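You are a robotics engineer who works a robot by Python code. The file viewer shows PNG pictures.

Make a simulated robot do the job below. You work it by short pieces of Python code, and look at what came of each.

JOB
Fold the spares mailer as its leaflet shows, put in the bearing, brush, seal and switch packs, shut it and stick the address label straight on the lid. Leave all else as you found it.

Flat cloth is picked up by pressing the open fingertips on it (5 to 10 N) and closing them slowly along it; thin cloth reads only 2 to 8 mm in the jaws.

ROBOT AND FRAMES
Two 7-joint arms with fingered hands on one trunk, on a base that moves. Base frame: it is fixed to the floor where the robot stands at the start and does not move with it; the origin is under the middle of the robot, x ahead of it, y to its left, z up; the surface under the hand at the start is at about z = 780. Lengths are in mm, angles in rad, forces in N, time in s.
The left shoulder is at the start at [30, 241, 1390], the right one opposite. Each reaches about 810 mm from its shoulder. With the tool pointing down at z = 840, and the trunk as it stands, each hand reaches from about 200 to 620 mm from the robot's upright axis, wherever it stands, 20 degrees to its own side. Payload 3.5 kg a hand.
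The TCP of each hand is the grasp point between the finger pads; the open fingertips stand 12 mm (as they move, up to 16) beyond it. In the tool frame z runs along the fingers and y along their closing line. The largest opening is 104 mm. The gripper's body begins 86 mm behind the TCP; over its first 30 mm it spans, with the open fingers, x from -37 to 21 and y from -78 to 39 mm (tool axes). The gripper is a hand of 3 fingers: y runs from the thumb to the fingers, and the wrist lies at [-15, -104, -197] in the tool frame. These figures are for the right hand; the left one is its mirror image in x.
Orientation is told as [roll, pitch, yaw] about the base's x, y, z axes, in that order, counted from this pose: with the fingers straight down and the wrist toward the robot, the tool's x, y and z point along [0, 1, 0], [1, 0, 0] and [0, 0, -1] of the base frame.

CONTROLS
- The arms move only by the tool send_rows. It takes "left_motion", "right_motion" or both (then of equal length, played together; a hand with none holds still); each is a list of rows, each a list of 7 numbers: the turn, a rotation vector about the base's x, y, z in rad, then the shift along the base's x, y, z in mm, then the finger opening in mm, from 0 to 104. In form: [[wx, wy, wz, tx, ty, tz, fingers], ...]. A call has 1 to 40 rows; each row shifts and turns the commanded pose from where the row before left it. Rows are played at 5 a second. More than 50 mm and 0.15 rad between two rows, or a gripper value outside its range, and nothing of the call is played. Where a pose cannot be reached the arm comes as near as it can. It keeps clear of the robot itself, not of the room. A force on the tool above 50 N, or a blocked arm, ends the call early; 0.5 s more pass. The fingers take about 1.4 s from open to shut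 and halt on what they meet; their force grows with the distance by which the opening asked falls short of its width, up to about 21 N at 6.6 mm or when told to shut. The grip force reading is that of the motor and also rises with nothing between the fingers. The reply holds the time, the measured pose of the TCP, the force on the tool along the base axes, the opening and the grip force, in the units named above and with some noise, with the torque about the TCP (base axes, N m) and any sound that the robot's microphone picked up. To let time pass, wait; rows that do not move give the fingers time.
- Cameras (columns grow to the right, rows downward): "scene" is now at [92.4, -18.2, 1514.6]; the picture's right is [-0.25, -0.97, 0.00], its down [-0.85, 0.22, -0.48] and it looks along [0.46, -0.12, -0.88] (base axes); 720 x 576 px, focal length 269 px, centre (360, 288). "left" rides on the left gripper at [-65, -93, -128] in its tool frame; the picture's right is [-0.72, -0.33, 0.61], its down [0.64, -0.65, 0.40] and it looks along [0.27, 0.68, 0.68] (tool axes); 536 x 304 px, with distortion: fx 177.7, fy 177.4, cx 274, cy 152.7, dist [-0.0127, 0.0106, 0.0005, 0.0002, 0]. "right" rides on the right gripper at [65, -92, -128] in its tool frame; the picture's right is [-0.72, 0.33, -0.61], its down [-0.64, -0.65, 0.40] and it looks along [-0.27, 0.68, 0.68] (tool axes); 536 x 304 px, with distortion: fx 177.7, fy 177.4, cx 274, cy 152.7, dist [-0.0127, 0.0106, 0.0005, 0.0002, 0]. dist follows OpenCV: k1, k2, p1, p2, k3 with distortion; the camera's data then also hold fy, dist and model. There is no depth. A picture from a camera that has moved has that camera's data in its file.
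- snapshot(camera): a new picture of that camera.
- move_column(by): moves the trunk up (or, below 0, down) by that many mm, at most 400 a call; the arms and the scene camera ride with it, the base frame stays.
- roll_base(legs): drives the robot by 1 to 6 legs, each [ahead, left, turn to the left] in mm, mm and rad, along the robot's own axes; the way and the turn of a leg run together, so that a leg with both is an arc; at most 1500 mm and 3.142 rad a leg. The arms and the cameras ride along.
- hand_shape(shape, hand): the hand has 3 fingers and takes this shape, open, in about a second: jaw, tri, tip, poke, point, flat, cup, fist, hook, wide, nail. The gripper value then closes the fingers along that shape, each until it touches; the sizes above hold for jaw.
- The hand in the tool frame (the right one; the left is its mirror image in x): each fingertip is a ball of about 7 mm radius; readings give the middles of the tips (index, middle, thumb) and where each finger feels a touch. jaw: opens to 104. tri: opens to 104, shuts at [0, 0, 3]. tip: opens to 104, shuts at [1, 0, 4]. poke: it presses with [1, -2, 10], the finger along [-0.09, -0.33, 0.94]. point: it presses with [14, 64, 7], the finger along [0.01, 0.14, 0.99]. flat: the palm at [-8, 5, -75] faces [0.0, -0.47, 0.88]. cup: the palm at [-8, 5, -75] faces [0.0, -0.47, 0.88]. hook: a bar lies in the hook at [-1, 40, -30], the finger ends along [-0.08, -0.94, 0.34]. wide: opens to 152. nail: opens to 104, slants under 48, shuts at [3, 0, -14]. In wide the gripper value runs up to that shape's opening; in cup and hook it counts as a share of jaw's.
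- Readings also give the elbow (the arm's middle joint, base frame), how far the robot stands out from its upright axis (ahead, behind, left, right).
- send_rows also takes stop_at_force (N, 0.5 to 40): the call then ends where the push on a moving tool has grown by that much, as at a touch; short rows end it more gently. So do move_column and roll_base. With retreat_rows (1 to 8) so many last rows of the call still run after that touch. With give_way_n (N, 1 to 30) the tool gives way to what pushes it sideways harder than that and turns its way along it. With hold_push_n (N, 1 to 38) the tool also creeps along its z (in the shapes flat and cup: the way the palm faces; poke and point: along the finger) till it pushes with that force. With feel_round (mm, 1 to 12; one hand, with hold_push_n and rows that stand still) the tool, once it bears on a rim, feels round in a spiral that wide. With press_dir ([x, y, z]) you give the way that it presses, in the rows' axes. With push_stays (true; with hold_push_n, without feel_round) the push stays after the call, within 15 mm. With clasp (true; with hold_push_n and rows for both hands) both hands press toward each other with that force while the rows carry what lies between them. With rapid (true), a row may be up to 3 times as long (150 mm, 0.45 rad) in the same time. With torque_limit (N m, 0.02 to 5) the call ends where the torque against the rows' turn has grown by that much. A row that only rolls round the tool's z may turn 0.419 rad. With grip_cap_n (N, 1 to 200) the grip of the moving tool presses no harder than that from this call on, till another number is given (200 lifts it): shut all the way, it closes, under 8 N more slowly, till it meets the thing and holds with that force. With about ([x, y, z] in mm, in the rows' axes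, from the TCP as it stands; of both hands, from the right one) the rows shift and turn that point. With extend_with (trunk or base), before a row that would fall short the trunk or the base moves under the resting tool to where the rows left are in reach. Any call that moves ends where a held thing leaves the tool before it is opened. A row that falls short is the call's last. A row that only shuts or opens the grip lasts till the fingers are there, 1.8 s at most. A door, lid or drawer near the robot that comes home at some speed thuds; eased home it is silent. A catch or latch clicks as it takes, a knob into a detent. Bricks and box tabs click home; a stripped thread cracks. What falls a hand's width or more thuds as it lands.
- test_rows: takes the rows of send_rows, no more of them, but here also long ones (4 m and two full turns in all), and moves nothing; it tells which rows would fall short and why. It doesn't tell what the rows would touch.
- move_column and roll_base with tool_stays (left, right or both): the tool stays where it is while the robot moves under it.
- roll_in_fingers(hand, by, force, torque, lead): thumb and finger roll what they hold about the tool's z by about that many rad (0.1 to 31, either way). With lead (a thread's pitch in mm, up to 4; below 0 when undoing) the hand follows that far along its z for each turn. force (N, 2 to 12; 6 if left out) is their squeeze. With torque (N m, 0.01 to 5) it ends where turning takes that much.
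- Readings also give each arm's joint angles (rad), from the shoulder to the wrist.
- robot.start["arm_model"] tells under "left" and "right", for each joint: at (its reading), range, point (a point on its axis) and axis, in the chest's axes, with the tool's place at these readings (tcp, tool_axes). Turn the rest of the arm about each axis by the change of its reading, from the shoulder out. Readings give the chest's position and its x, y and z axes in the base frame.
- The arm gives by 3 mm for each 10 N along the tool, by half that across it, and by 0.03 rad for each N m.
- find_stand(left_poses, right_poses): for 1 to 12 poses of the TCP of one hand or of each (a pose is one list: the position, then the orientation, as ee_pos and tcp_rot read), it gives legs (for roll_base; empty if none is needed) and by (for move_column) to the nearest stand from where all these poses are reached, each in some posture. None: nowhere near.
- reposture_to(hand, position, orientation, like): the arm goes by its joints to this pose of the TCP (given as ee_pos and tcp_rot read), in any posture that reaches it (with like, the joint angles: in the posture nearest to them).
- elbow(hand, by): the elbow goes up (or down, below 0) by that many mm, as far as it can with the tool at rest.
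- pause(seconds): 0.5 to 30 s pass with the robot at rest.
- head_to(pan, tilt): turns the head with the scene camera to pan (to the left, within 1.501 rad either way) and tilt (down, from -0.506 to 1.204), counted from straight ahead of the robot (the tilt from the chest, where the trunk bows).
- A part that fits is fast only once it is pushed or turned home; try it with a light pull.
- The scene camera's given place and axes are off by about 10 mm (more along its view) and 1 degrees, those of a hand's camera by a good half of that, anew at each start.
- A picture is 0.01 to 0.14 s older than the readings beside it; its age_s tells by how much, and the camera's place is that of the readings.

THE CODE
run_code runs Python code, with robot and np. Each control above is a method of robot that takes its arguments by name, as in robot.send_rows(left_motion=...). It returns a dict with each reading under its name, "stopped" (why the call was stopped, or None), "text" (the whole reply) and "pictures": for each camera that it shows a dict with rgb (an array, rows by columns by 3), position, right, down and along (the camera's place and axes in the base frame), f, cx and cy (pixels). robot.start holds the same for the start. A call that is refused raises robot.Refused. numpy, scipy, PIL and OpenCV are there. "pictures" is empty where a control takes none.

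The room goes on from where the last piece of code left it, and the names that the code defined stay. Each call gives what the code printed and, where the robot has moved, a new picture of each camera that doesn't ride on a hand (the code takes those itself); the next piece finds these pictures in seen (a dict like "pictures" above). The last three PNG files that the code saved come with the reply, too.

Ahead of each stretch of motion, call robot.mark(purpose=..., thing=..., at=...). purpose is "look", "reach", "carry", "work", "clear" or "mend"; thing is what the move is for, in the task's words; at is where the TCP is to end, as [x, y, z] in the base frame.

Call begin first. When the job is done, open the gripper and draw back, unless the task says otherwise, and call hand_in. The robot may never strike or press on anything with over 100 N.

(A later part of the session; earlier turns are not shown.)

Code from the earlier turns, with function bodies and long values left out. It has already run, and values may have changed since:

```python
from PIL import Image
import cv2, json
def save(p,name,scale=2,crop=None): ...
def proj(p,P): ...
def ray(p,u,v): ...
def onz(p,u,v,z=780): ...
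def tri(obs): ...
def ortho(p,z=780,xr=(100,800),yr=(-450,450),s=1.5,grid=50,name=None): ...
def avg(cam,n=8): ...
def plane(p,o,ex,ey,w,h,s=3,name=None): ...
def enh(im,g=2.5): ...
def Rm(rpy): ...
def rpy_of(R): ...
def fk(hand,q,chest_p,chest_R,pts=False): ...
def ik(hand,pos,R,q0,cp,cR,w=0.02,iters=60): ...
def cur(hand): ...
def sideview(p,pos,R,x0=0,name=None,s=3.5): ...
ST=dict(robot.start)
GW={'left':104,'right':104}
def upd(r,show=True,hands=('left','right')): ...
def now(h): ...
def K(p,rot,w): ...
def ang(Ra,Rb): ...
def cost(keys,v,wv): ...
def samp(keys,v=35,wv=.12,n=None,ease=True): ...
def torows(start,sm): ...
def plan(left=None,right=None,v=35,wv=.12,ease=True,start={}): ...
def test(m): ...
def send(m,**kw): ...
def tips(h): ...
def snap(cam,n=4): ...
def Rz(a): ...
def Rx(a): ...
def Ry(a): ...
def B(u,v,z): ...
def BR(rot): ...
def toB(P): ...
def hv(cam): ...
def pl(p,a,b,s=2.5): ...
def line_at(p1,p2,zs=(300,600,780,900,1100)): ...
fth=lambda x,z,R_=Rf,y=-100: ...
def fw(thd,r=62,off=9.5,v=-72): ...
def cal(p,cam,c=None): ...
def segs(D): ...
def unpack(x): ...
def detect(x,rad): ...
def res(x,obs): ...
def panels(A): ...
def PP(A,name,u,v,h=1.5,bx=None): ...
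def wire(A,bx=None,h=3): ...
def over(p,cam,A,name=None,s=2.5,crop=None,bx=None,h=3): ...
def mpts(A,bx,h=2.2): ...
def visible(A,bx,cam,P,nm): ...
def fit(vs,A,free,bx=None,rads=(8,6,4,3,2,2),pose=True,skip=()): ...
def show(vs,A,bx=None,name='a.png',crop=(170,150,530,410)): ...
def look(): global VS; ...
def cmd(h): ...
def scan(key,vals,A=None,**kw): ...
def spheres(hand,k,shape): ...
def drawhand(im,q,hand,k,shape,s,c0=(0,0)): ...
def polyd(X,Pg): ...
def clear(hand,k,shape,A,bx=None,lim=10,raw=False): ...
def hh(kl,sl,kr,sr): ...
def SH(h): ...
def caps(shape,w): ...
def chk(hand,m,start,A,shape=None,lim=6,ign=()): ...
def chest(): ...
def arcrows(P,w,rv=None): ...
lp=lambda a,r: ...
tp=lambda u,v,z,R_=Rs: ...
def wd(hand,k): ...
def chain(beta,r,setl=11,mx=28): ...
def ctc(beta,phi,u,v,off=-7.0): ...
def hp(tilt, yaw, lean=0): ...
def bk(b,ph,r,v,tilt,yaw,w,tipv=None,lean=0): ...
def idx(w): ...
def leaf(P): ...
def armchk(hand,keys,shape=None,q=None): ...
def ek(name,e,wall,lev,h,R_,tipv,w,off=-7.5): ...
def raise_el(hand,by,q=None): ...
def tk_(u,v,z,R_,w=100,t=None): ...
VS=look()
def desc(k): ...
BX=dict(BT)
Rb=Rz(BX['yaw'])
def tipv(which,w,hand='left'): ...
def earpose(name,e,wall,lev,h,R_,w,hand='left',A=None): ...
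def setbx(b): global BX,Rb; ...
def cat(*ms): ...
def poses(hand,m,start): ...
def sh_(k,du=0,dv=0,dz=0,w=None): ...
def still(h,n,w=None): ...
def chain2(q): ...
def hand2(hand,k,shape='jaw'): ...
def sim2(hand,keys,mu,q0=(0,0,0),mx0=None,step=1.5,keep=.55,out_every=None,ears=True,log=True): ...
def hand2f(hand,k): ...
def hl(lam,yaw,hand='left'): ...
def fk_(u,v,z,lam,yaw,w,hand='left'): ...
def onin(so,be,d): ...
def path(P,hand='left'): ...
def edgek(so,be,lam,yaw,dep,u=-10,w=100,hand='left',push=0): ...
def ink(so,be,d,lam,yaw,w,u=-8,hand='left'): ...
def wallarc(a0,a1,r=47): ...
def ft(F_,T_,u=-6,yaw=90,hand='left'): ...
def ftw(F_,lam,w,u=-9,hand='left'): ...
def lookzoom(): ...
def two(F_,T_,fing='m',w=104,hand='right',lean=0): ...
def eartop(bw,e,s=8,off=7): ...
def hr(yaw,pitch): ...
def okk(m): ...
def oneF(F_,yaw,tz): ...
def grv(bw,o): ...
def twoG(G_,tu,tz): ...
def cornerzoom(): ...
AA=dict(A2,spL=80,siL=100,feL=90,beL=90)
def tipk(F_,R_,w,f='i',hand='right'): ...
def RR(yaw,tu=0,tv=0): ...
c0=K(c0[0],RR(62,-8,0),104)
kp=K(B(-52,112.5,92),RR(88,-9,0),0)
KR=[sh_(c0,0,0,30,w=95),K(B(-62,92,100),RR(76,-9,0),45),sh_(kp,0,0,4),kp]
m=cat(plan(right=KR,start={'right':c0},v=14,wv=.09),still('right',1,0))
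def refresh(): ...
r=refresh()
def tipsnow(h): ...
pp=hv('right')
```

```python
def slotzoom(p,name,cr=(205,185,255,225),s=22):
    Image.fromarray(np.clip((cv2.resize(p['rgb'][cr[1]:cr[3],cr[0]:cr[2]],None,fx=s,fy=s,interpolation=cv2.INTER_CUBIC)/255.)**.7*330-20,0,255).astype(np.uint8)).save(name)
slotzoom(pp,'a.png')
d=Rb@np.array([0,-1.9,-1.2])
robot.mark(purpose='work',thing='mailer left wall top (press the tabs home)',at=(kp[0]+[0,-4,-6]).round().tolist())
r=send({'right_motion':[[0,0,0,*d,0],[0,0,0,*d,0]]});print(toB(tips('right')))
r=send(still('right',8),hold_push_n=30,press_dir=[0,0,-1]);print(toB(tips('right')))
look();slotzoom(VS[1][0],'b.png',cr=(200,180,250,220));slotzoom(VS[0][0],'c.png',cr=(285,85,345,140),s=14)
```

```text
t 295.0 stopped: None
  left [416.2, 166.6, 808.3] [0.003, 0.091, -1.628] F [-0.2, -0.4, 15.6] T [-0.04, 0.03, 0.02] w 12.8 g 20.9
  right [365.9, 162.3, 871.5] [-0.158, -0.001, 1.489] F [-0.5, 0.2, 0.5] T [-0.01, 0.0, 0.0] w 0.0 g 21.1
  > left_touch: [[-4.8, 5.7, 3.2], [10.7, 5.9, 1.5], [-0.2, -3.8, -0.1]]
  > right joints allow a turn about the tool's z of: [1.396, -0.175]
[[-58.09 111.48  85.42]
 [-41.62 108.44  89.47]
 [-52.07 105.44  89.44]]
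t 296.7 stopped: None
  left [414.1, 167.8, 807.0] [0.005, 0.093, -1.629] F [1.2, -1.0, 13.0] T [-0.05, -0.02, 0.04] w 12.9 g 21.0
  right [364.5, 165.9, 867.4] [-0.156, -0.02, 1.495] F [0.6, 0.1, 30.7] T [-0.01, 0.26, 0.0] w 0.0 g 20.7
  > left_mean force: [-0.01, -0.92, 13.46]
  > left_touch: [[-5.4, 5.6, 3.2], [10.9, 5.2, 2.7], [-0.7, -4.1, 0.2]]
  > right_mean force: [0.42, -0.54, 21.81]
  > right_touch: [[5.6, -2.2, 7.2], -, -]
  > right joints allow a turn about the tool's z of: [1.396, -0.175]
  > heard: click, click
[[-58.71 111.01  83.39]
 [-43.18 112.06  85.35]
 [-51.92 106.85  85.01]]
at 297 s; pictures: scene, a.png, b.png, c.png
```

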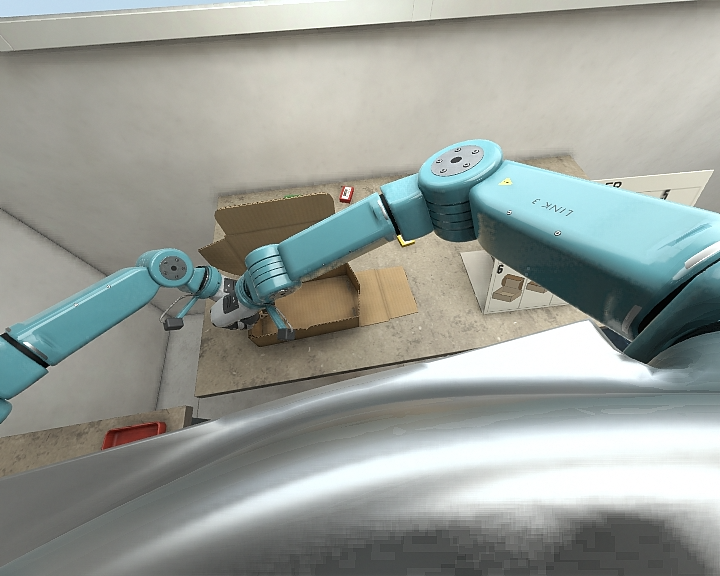

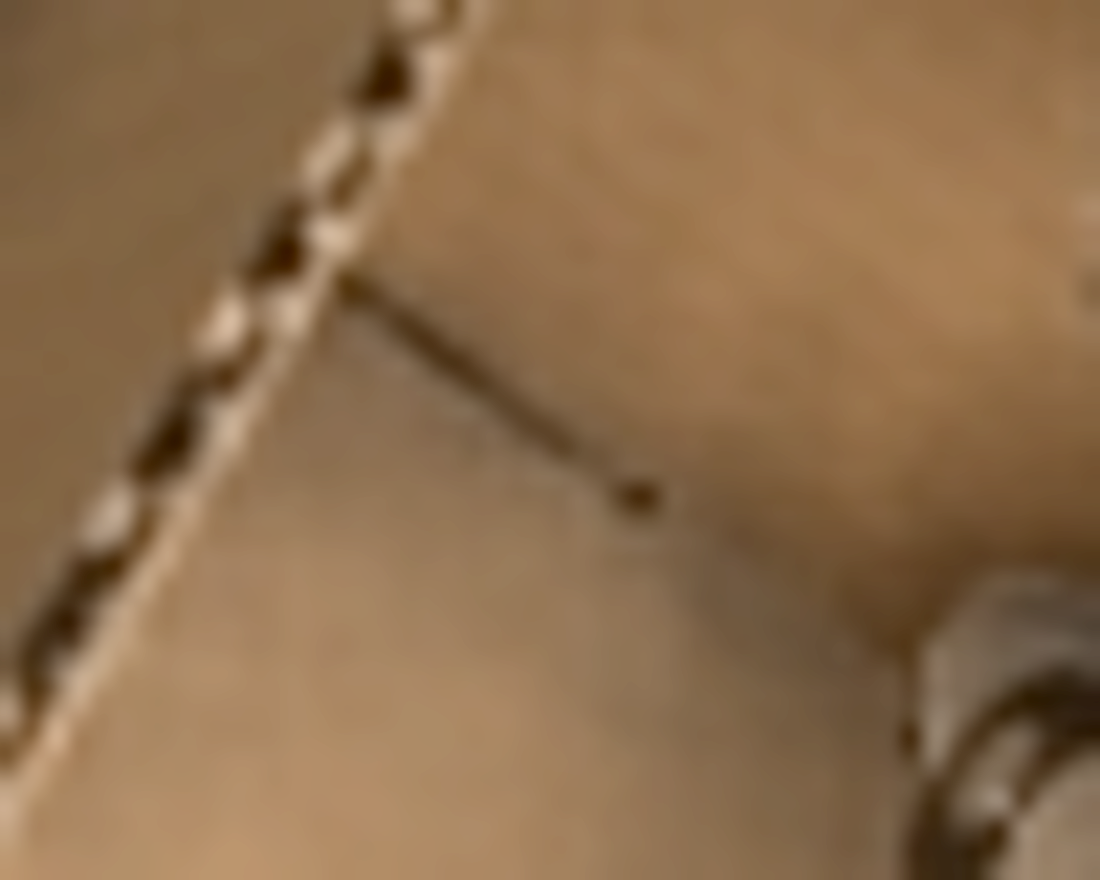

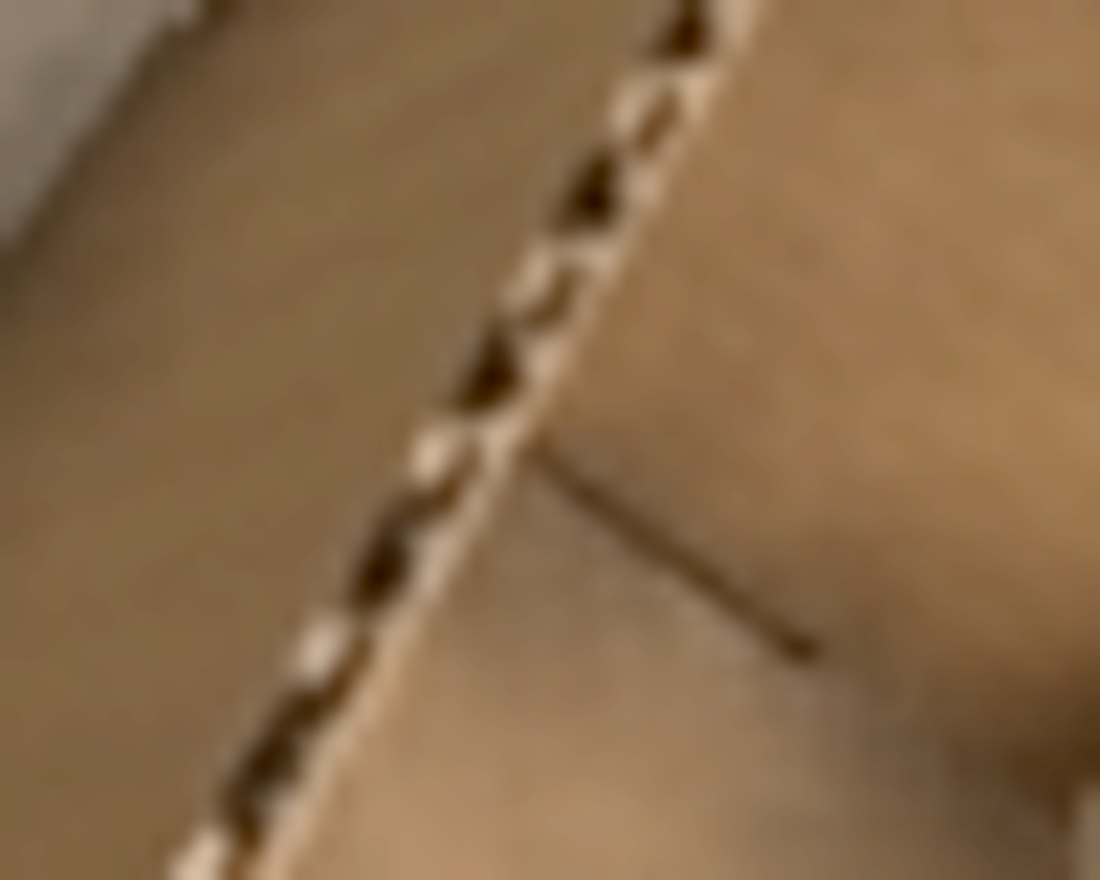

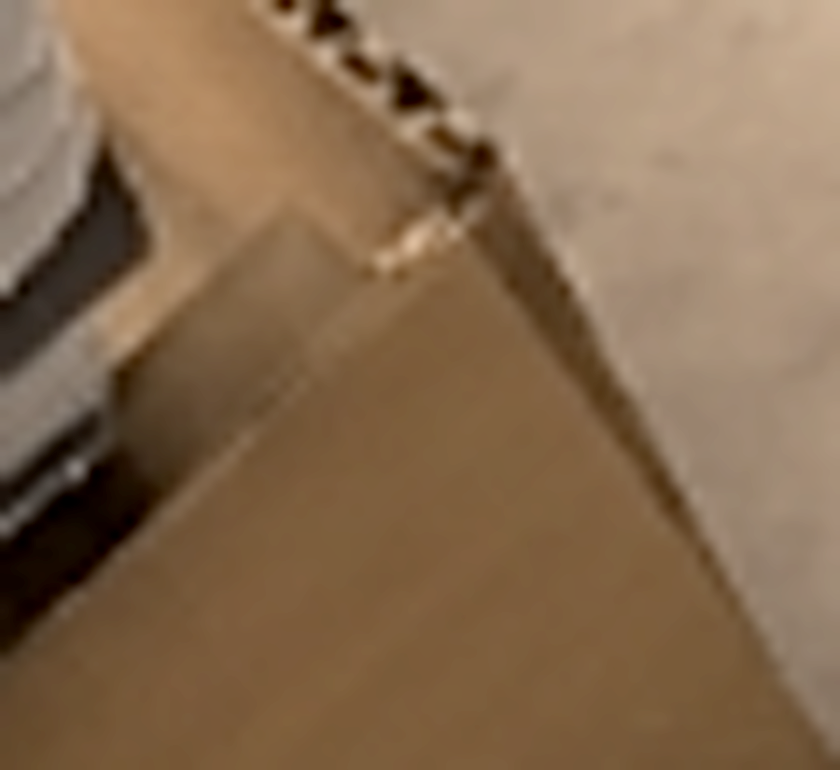

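```python
AA=dict(AA,soL=90,spL=90,siL=90,feL=90,beL=90,fw=86,bw=89,beR=70,feR=78);BX1=dict(BX)
cr0=cmd('right');cr0=K(cr0[0],now('right')[1],0);cl0=cmd('left');cl0=K(cl0[0],now('left')[1],0);print(cr0[0],now('right')[0],cl0[0],now('left')[0])
la=K(now('left')[0]+[0,0,2.5],cl0[1],0);lb=K(la[0]+[-4,100,0],cl0[1],0)
ra=sh_(cr0,-6,-10,38,w=10)
BT={'c':BX['c']+[-4,100,0],'yaw':BX['yaw']};setbx(BT)
kE=fk_(-8,292,40,0,85,100,'right')
rb=[K(ra[0]+[-8,-110,14],RR(86,-5,0),45),K(B(-25,-290,98),RR(85,-2,0),90),kE]
m1=plan(left=[la],right=[ra],start={'left':cl0,'right':cr0},v=16,ease=False);m2=plan(left=[lb],right=rb,start={'left':la,'right':ra},v=38)
m=cat(m1,m2);PL=poses('left',m,cl0);PR=poses('right',m,cr0)
for a,b in zip(PL,PR):
    bx={'c':BX1['c']+np.r_[(a[0]-la[0])[:2],0],'yaw':BX1['yaw']};print(b[0].round(),clear('right',b,'jaw',AA,bx,lim=10),hh(a,'jaw',b,'jaw'))
print(armchk('right',PR)[-5:])
if okk(m):
    robot.mark(purpose='carry',thing='mailer (slide it left for room at its right wall)',at=lb[0].round().tolist())
    r=send(m)
    look();AA,b_=fit(VS,AA,['fw','bw','feR','beR','lid'],rads=(10,6,4,3,2));setbx(b_);show(VS,AA,crop=(110,150,470,410))
```

```text
[366.49 161.99 852.48] [364.5 165.9 867.4] [413.89 170.05 800.7 ] [414.1 167.8 807. ]
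[364. 159. 865.] {'feL': (-0.0, [6, 9, 4]), 'soL': (0.5, [6, 9, 4]), 'spL': (-4.1, [6, 9, 4]), 'siL': (-4.1, [6, 9, 4])} 8.5
[362. 156. 878.] {'spL': (8.4, [6, 10, 4]), 'siL': (8.4, [6, 10, 4])} 10.1
[360. 152. 890.] {} 13.3
[358. 134. 895.] {} 13.1
[354. 100. 900.] {} 22.9
[352.  66. 904.] {} 47.9
[352.  32. 904.] {} 80.7
[354.  -4. 903.] {} 116.4
[357. -39. 899.] {} 154.0
[362. -74. 894.] {} 191.6
[ 367. -107.  887.] {} 228.6
[ 372. -137.  879.] {} 263.7
[ 378. -164.  862.] {} 296.5
[ 385. -188.  836.] {} 328.2
[ 388. -197.  824.] {} 340.8
[(371.9, 127), (380.6, 107), (397.7, 80), (423.0, 48), (434.1, 36)]
15 rows: every row is in reach
t 300.7 stopped: None
  left [410.3, 268.8, 809.1] [0.0, 0.095, -1.63] F [-0.7, -0.1, -0.1] T [-0.05, 0.0, -0.01] w 11.7 g 20.6
  right [389.0, -195.8, 823.9] [-0.004, 0.017, 1.439] F [0.1, 0.3, -1.1] T [0.02, -0.01, -0.03] w 94.2 g 0.0
  > left_touch: [[-5.7, 6.2, 3.6], [10.7, 5.9, 1.9], [-0.5, -3.9, 0.6]]
  > left joints allow a turn about the tool's z of: [2.269, -3.84]
  > right joints allow a turn about the tool's z of: [0.175, -2.793]
fit [406.27 151.46 781.  ] -0.0655 {'fw': 85.0, 'bw': 90.1, 'feR': 76.3, 'beR': 72.9, 'lid': 0.6} [268, 424, 591] 0.65
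at 301 s; pictures: scene, left.png, right.png, scene.png
```

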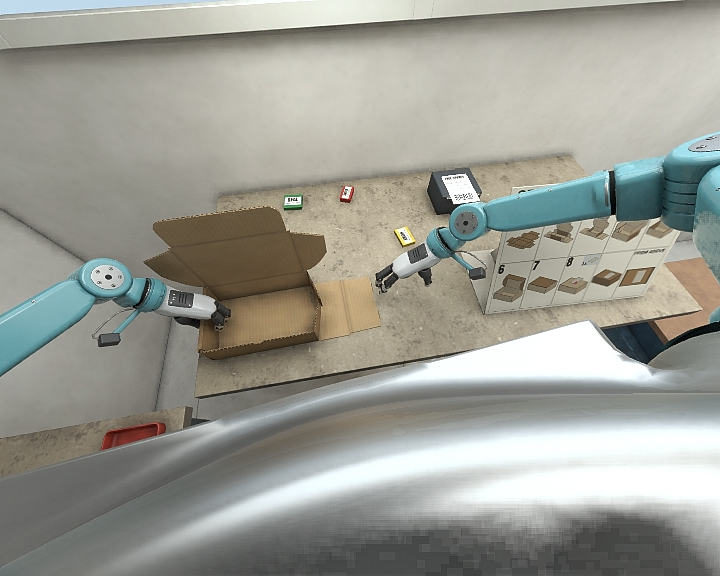

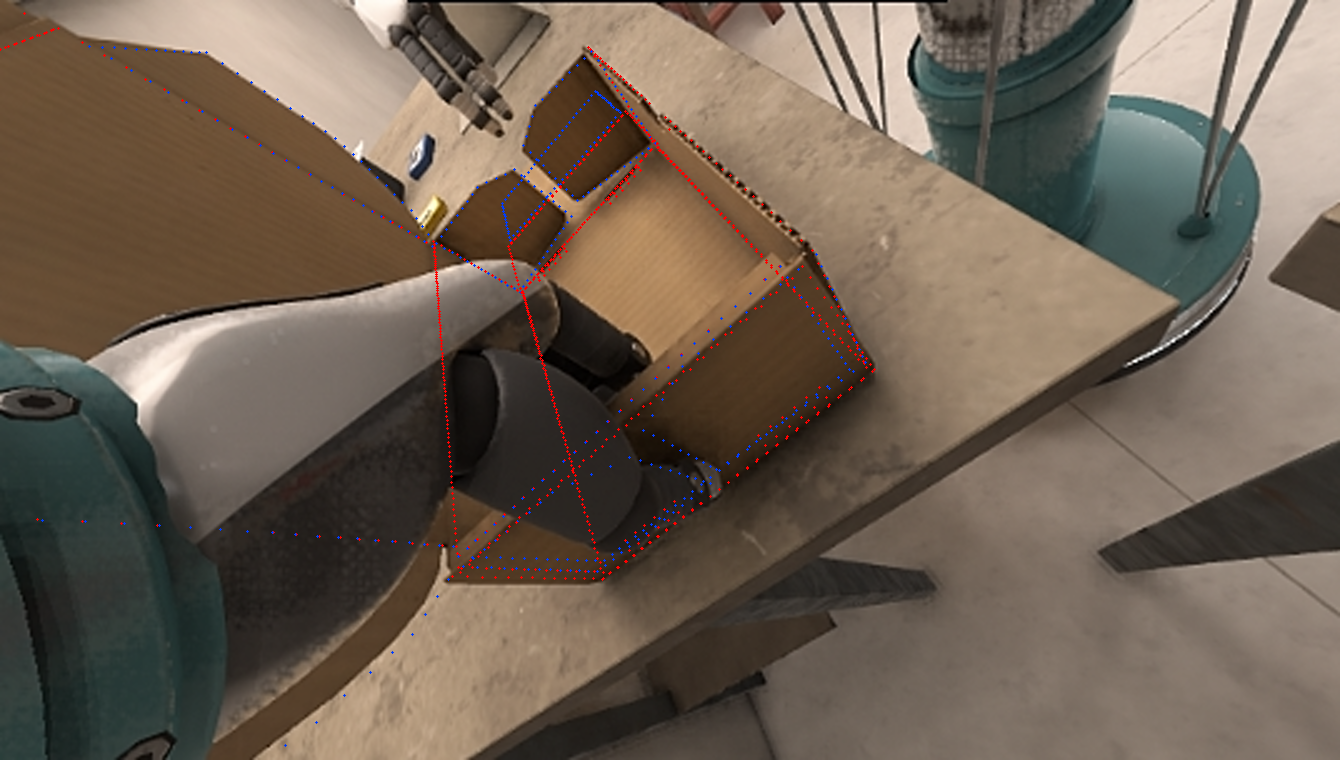

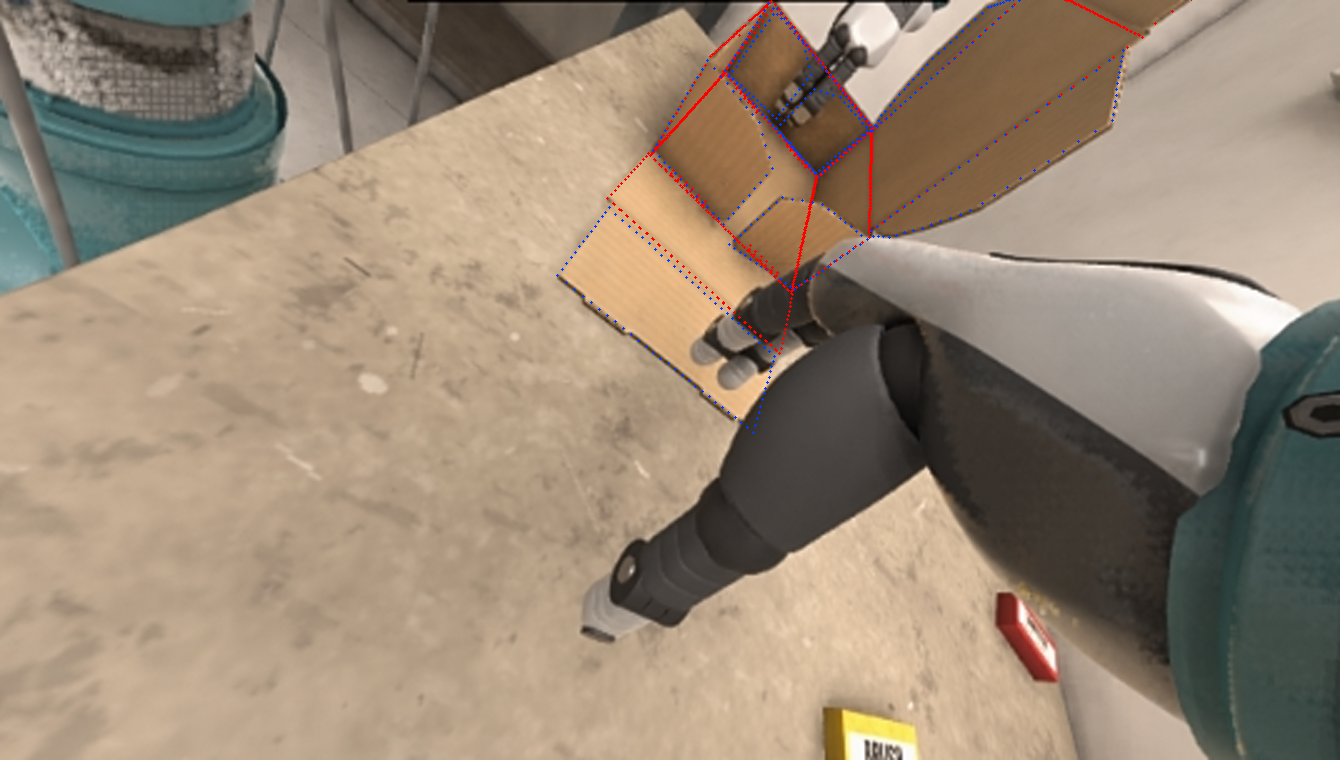

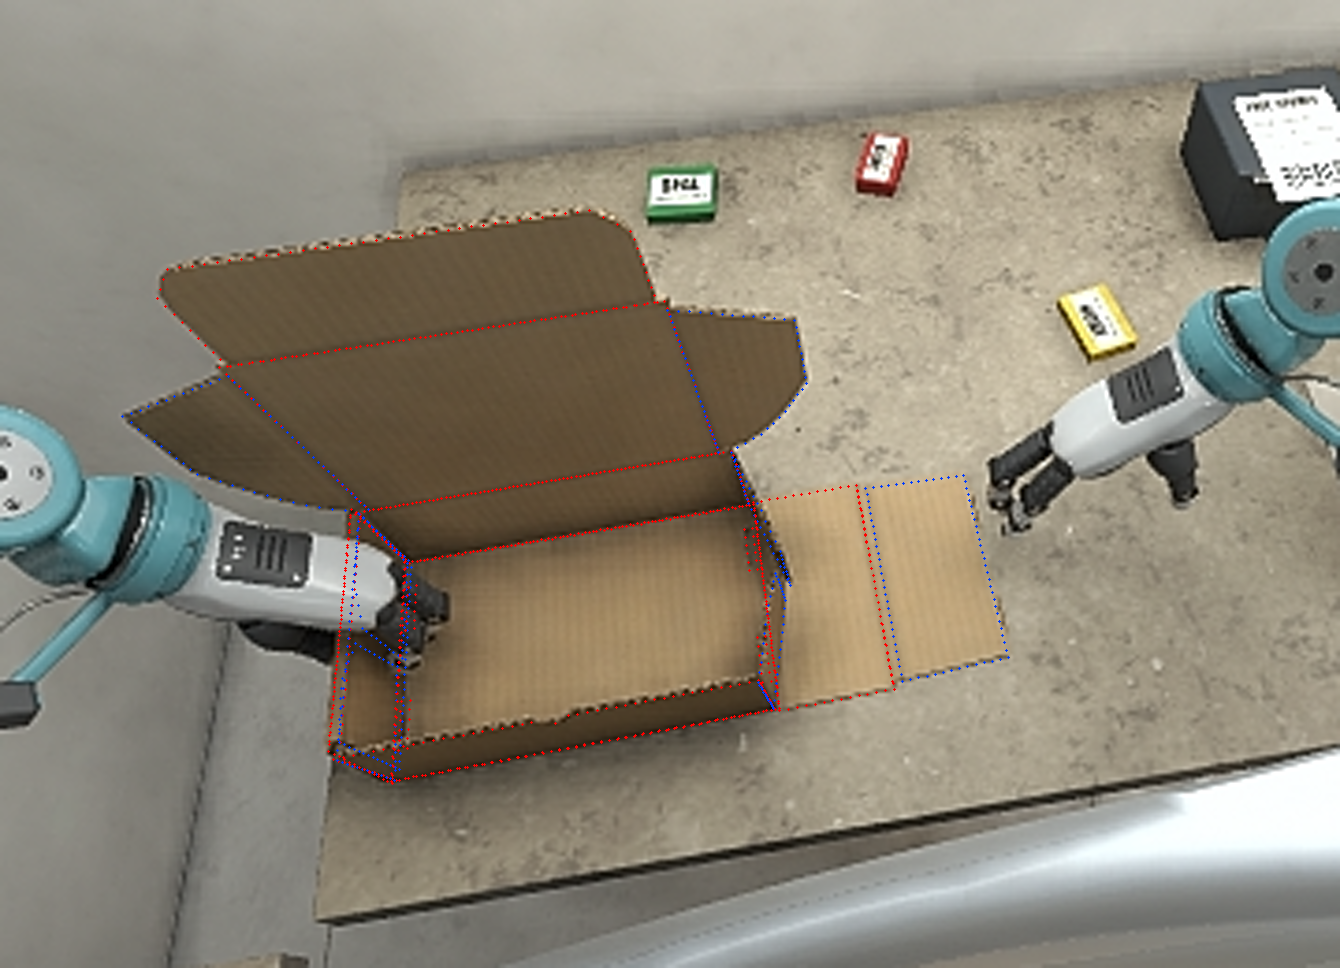

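```python
SP=list(VS);AA=dict(AA,bw=87)
for yaw in (60,70,80):
    ks=[fk_(-8,258,10,0,yaw,100,'right'),fk_(-8,284,7,0,yaw,100,'right'),edgek(15,1,12,yaw,0,hand='right'),edgek(30,2,24,yaw,0,hand='right'),edgek(50,3,30,yaw,10,hand='right'),edgek(58,4,30,yaw,34,hand='right')]
    print(yaw,armchk('right',ks),[round(toB(k[0]+k[1]@tipv('t',100,'right'))[2]) for k in ks])
def lk_(v,z,w=104,u=-1,tu=-4): R_=RR(-90,tu,0);return K(B(u+2.5,v,z)-R_@((tipv('i',w)+tipv('m',w))/2),R_,w)
cl0=now('left')
KL=[sh_(cl0,0,0,22,w=34),K(B(-3,104,100),RR(-90,-2,0),70),lk_(-60,96),lk_(-148,82),lk_(-157,48),lk_(-137,25),lk_(-109,14)]
m=plan(left=KL,v=34);okk(m);chk('left',m,cl0,AA,lim=7);print([round(x[6]) for x in m['left_motion']])
for e in (100,105,110): print(e,clear('left',lk_(-109,10),'jaw',dict(AA,feR=e,beR=e,soR=55,bw=86),lim=8))
```

```text
60 [(388.1, 100), (390.7, 81), (391.4, 64), (396.5, 54), (387.9, 75), (393.1, 95)] [11, 8, 23, 40, 61, 53]
70 [(406.8, 80), (409.8, 60), (412.1, 40), (418.4, 29), (410.1, 53), (414.5, 75)] [11, 8, 21, 37, 58, 49]
80 [(427.2, 65), (430.4, 46), (433.2, 22), (439.7, 10), (431.8, 37), (436.1, 58)] [11, 8, 20, 36, 56, 47]
14 rows: every row is in reach
  row 0 left {'feL': (3.4, [-6, 12, 4]), 'beL': (3.3, [11, 12, 4]), 'soL': (0.7, [0, -13, 3]), 'spL': (5.9, [-5, -27, -55]), 'siL': (0.1, [11, 12, 4])}
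  row 11 left {'feR': (5.8, [-8, 60, -24]), 'beR': (1.8, [11, 59, 4])}
  row 12 left {'feR': (1.4, [-7, 61, -12]), 'beR': (1.3, [13, 64, -40])}
  row 13 left {'base': (4.2, [-6, 59, 3])}
[10, 29, 47, 66, 78, 88, 98, 104, 104, 104, 104, 104, 104, 104]
100 {'base': (0.2, [-6, 59, 3]), 'feR': (-9.5, [-8, 54, -42]), 'beR': (-7.4, [13, 57, -50]), 'soR': (5.9, [-6, 59, 3]), 'table': (3.2, [-6, 59, 3])}
105 {'base': (0.2, [-6, 59, 3]), 'feR': (-8.9, [-8, 51, -47]), 'beR': (-2.0, [13, 57, -50]), 'soR': (5.9, [-6, 59, 3]), 'table': (3.2, [-6, 59, 3])}
110 {'base': (0.2, [-6, 59, 3]), 'feR': (-6.0, [-8, 47, -52]), 'beR': (2.9, [13, 53, -55]), 'soR': (5.9, [-6, 59, 3]), 'table': (3.2, [-6, 59, 3])}
at 301 s; pictures: scene
```

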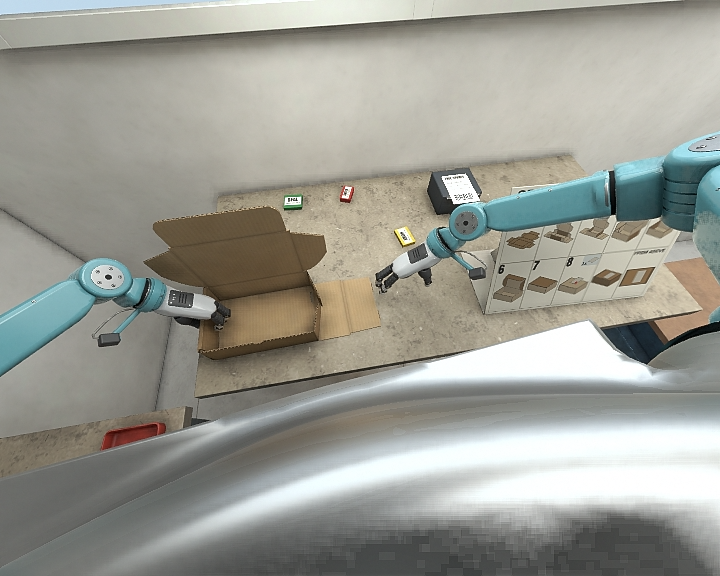

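```python
KL=[sh_(cl0,0,0,22,w=34),K(B(-3,104,100),RR(-90,-2,0),70),lk_(-60,96),lk_(-148,82),lk_(-157,48)];KL2=[lk_(-137,26),lk_(-111,13)]
def rk_(v,z,yaw=62,lam=0,u=-8): 
    k=fk_(u,v,z,lam,yaw,100,'right');return k
KR=[rk_(262,24,66),rk_(254,7)]
m=cat(plan(left=KL,right=KR,v=34),plan(left=KL2,start={'left':KL[-1]},v=15))
if okk(m):
    robot.mark(purpose='work',thing='mailer right ears (hold them in) and floor',at=KL2[-1][0].round().tolist())
    r=send(m)
    r=send(still('left',4),hold_push_n=20,push_stays=True,press_dir=[0,0,-1])
    look();A2,b_=fit(VS,dict(AA,feR=113,beR=108,bw=86),['fw','bw','feR','beR'],rads=(8,6,4,3,2));setbx(b_);AA=A2;show(VS,AA,crop=(110,150,470,410));print(toB(tips('left')),toB(tips('right')))
```

```text
18 rows: every row is in reach
t 304.8 stopped: None
  left [400.8, 100.5, 799.3] [0.067, 0.003, -1.64] F [-0.7, 0.6, -0.5] T [-0.02, 0.02, -0.01] w 95.8 g 0.0
  right [357.7, -154.0, 793.8] [-0.004, -0.013, 1.007] F [-1.7, -1.5, 5.6] T [0.21, -0.27, -0.05] w 94.8 g 0.0
  > right_touch: [-, [-8.9, 58.8, 11.5], -]
  > left joints allow a turn about the tool's z of: [2.618, -2.443]
  > right joints allow a turn about the tool's z of: [2.443, -0.175]
t 306.5 stopped: None
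  left [401.6, 97.5, 791.4] [0.076, -0.022, -1.639] F [-1.9, 4.9, 17.3] T [-0.69, -0.05, -0.09] w 93.8 g 0.1
  right [356.5, -153.6, 794.8] [-0.004, -0.01, 1.01] F [0.1, -0.8, 4.0] T [0.18, -0.17, -0.03] w 95.0 g 0.0
  > left_mean force: [-1.3, 2.54, 11.52]
  > left_touch: [-, [6.5, 59.6, 11.4], [-1.2, -61.0, 6.9]]
  > right_mean force: [-0.52, -1.76, 4.31]
  > right_touch: [-, [-9.1, 61.6, 11.8], -]
  > left joints allow a turn about the tool's z of: [2.618, -2.269]
fit [408.38 152.85 781.  ] -0.0404 {'fw': 86.7, 'bw': 88.3, 'feR': 111.8, 'beR': 98.6} [103, 97, 208] 0.76
[[ -11.58 -113.75    9.16]
 [   4.3  -114.27    9.87]
 [  -2.7     4.66    8.18]] [[ -17.58 -255.45   11.24]
 [  -1.12 -263.96   10.82]
 [ -68.01 -357.14   10.63]]
at 307 s; pictures: scene, left.png, right.png, scene.png
```

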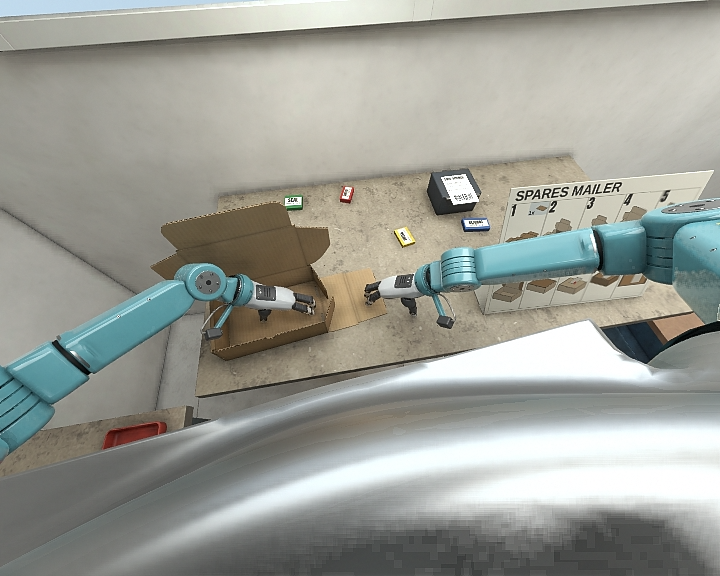

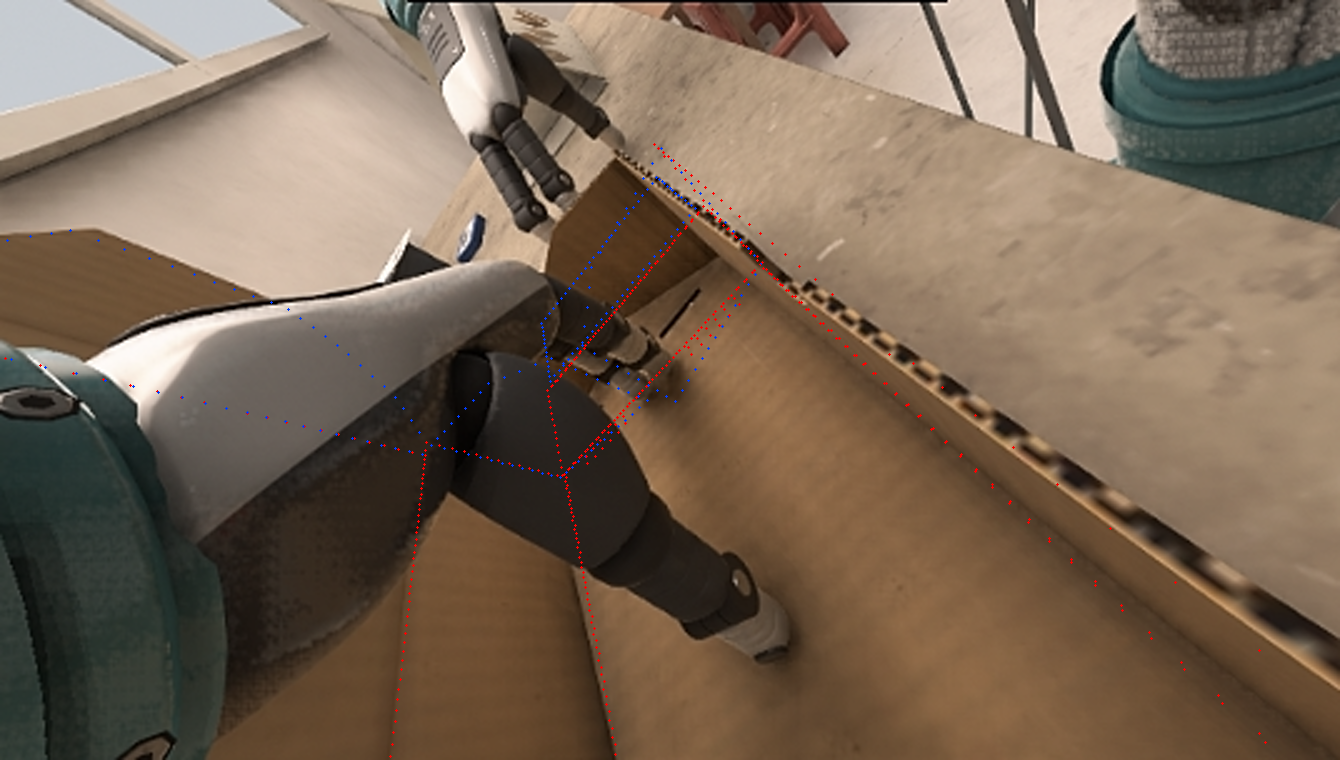

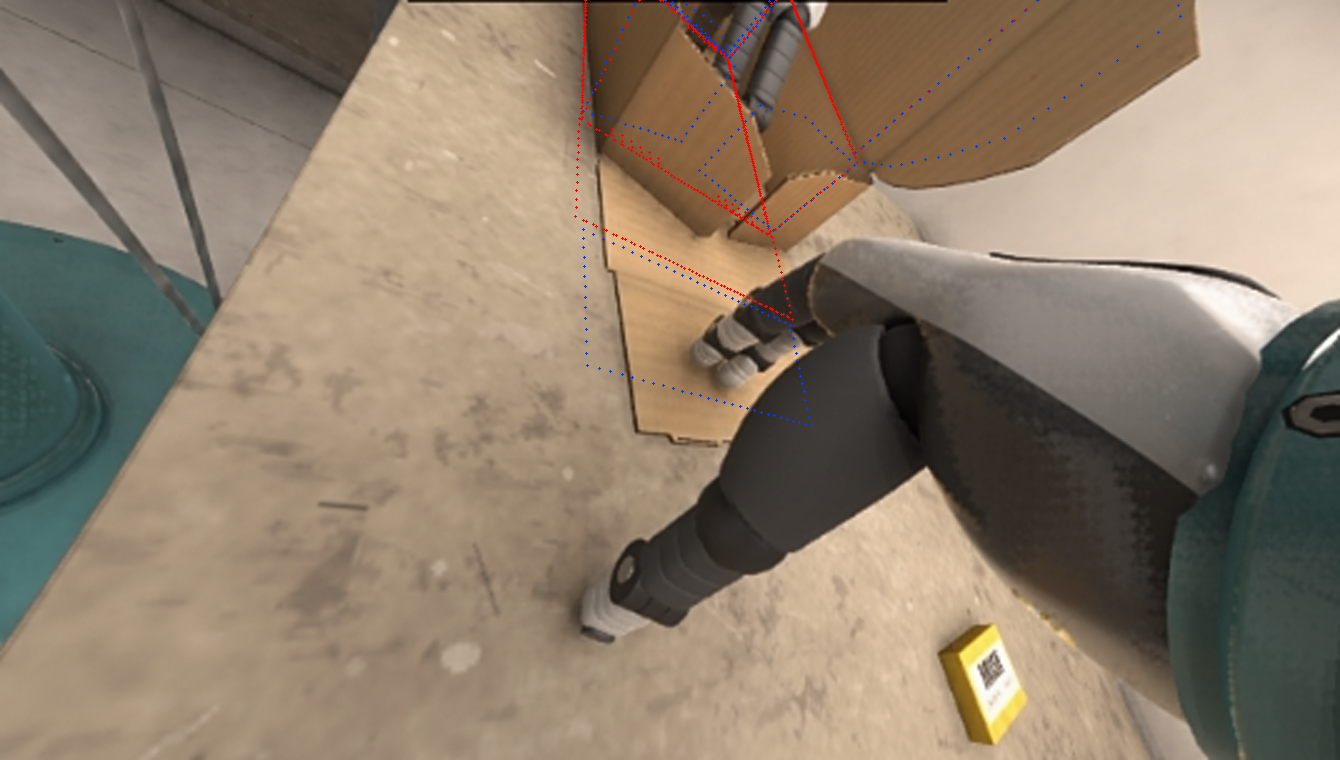

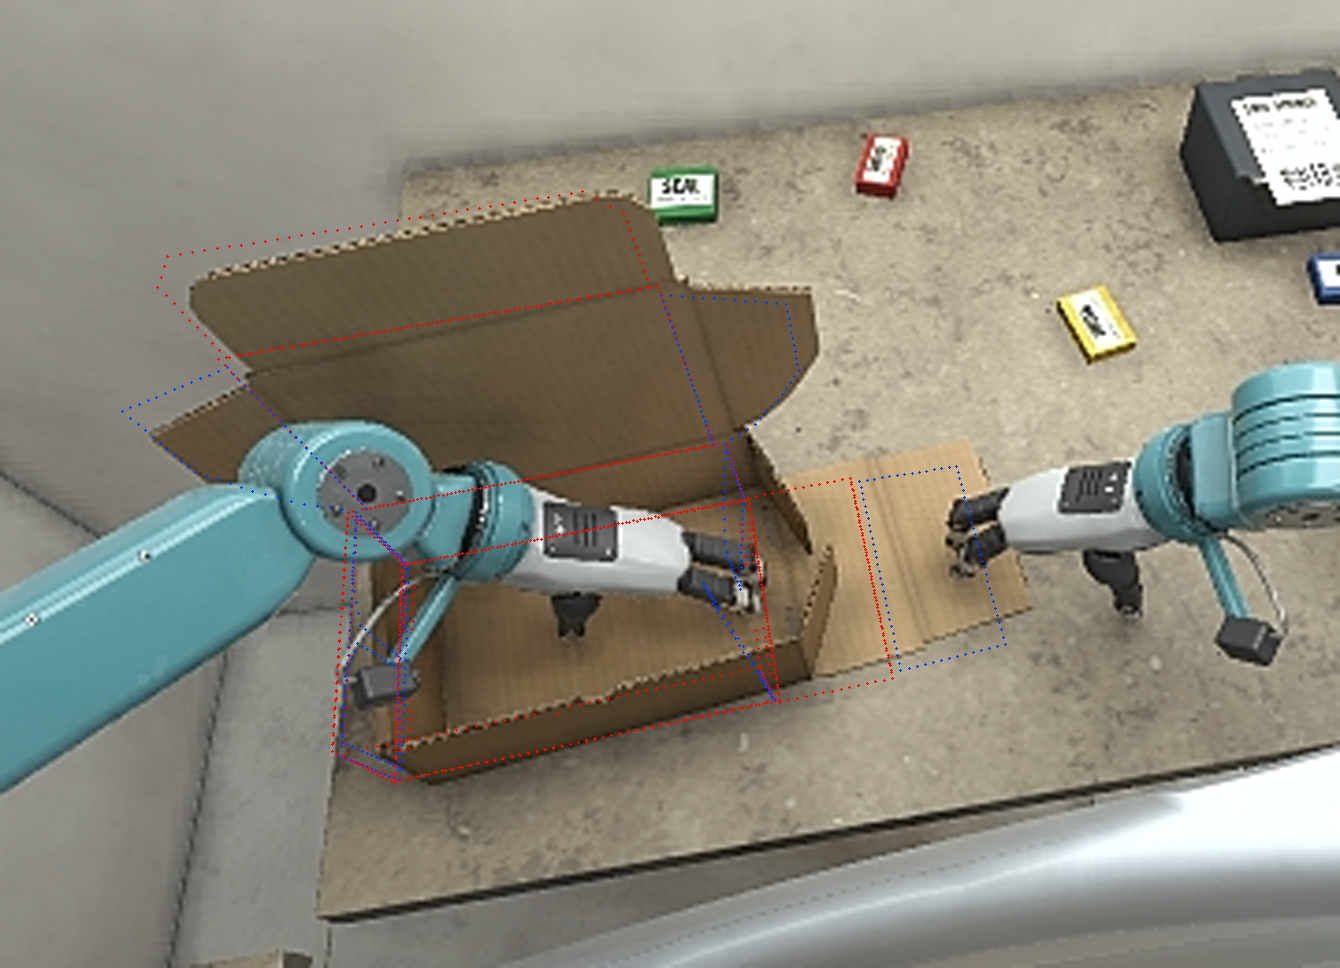

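```python
AA=dict(AA,feR=76,beR=68,fw=85,bw=86)
AA,b_=fit(VS,AA,['fw','bw'],bx={'c':np.array([410,128,781.]),'yaw':0.03},rads=(10,8,6,4))
AA,b_=fit(VS,AA,['fw','bw','feR','beR','lid'],bx=b_,rads=(6,4,3,2));setbx(b_);show(VS,AA,crop=(110,150,470,410));print(toB(tips('left')),toB(tips('right')))
```

```text
fit [408.86 133.11 781.  ] 0.0332 {'fw': 87.4, 'bw': 90.0} [184, 261, 458] 0.68
fit [408.71 133.01 781.  ] 0.0323 {'fw': 87.4, 'bw': 88.6, 'feR': 72.0, 'beR': 72.8, 'lid': 2.7} [146, 228, 458] 0.45
[[-19.5  -92.77   9.16]
 [ -3.7  -94.45   9.87]
 [ -2.04  24.68   8.18]] [[ -35.77 -233.67   11.24]
 [ -19.98 -243.34   10.82]
 [ -93.46 -331.42   10.63]]
at 307 s; pictures: left.png, right.png, scene.png
```

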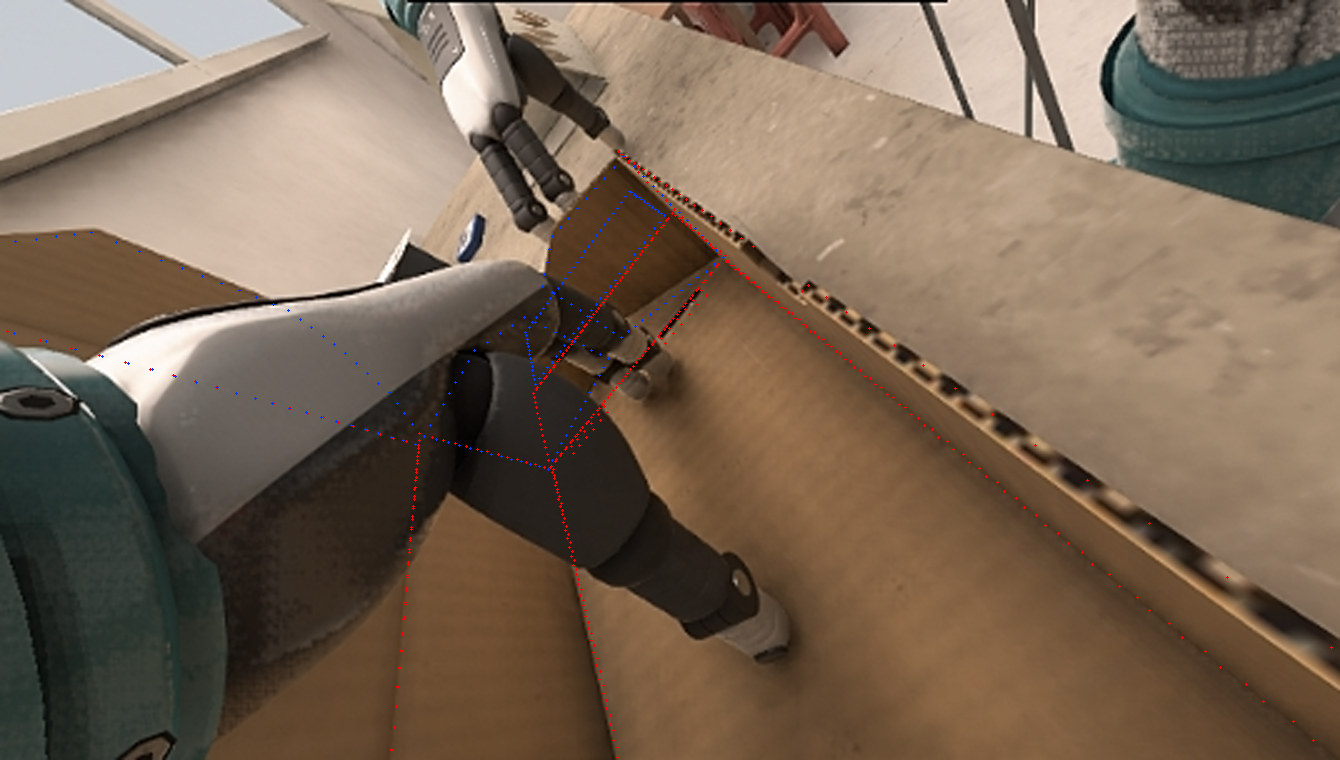

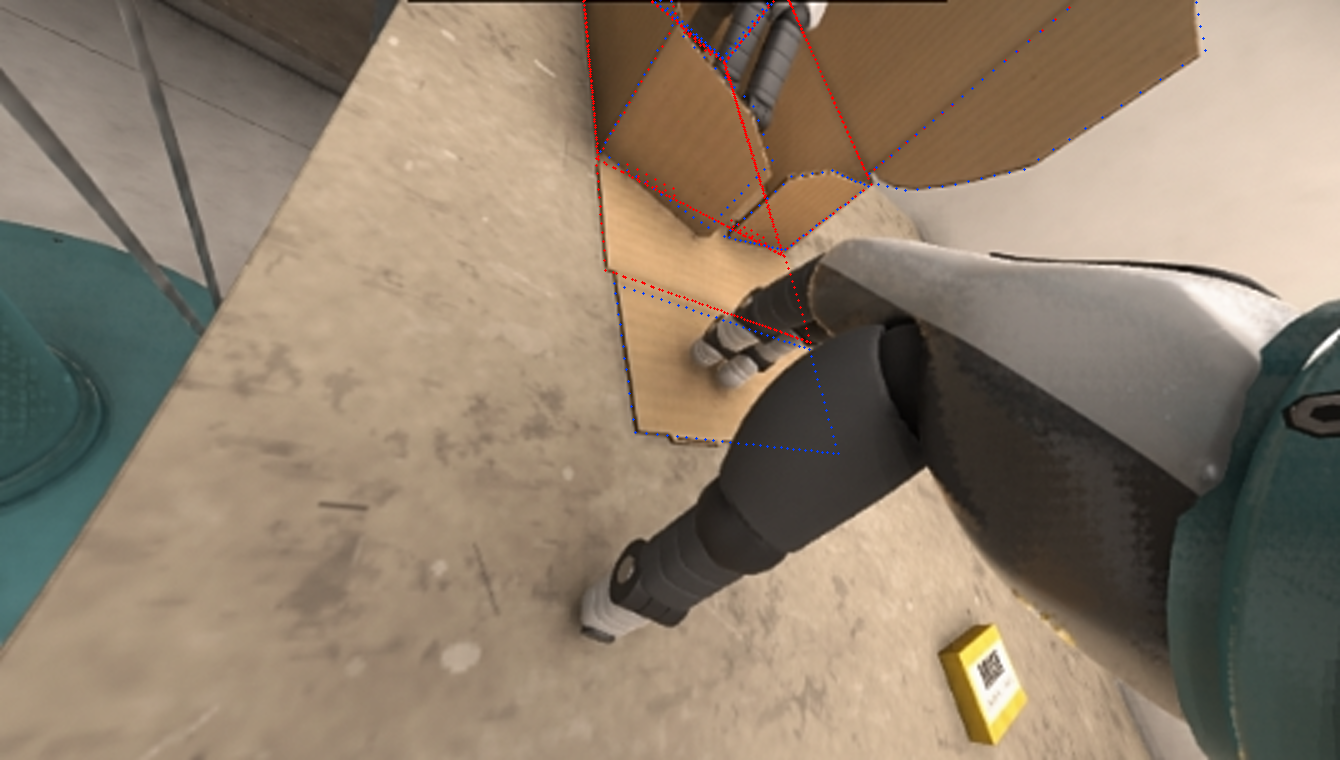

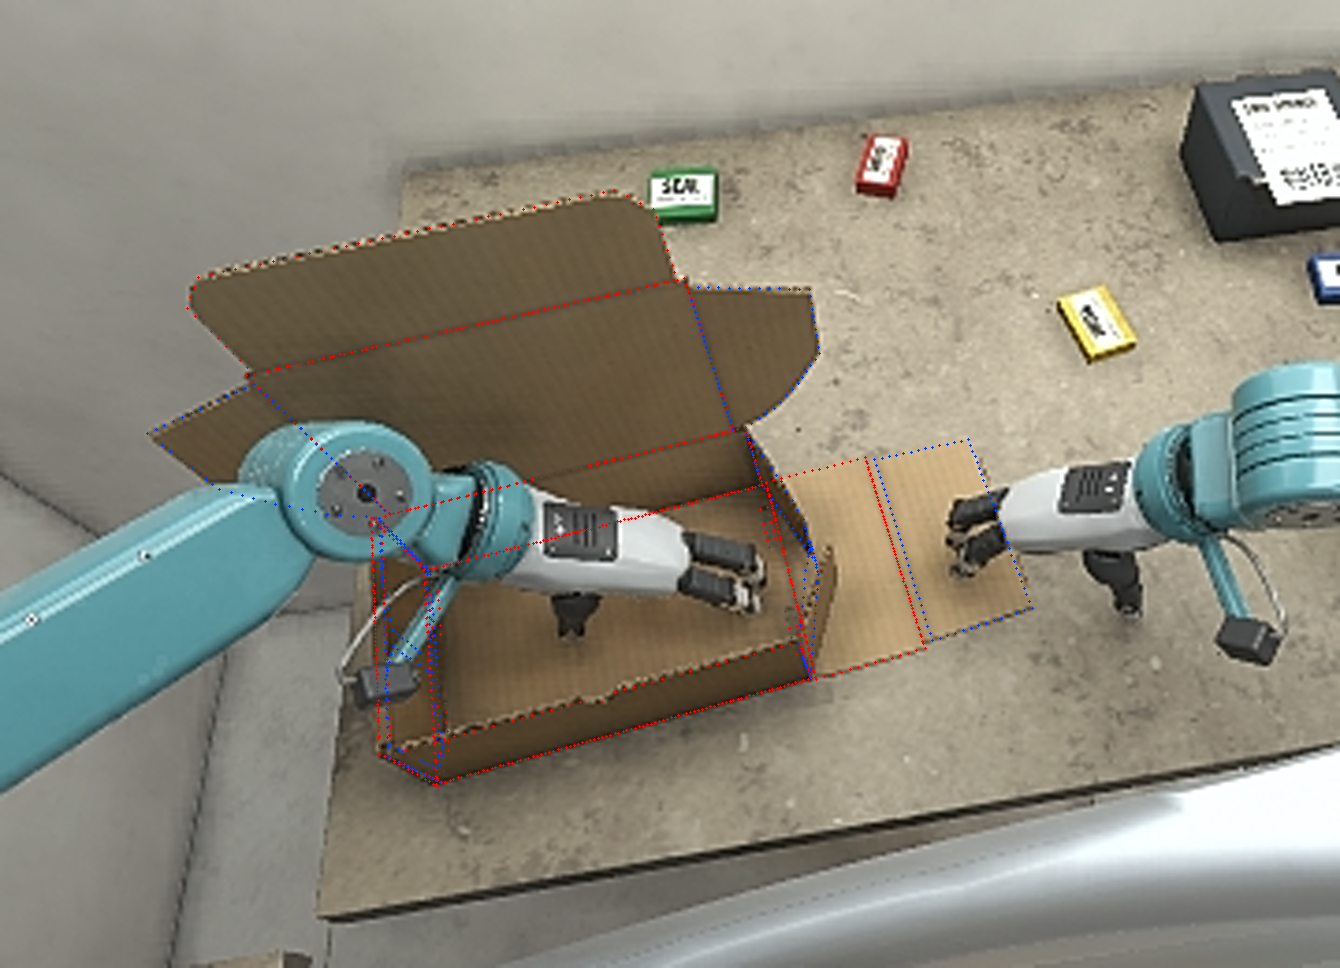

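```python
import inspect
VS=look();show(VS,AA)
print(desc(now('left')),desc(now('right')),desc(cmd('left')),desc(cmd('right')))
print(toB(tipsnow('left')).round(1),toB(tipsnow('right')).round(1))
```

```text
([-8.3, -35.3, 10.4], [4.0, -1.0, -96.0], 104.0) ([-61.4, -284.8, 13.8], [-0.0, -1.0, 56.0], 100.0) ([-9.3, -34.2, -0.3], [4.0, -1.0, -96.0], 104.0) ([-62.8, -285.5, 10.9], [-0.0, -1.0, 56.0], 100.0)
[[-20.7 -91.4  -2. ]
 [ -4.7 -92.9  -2. ]
 [ -2.9  25.1  -1. ]] [[ -37.3 -233.9    8. ]
 [ -21.6 -243.4    7. ]
 [ -94.5 -333.1    9. ]]
at 307 s; pictures: scene, left.png, right.png, scene.png
```

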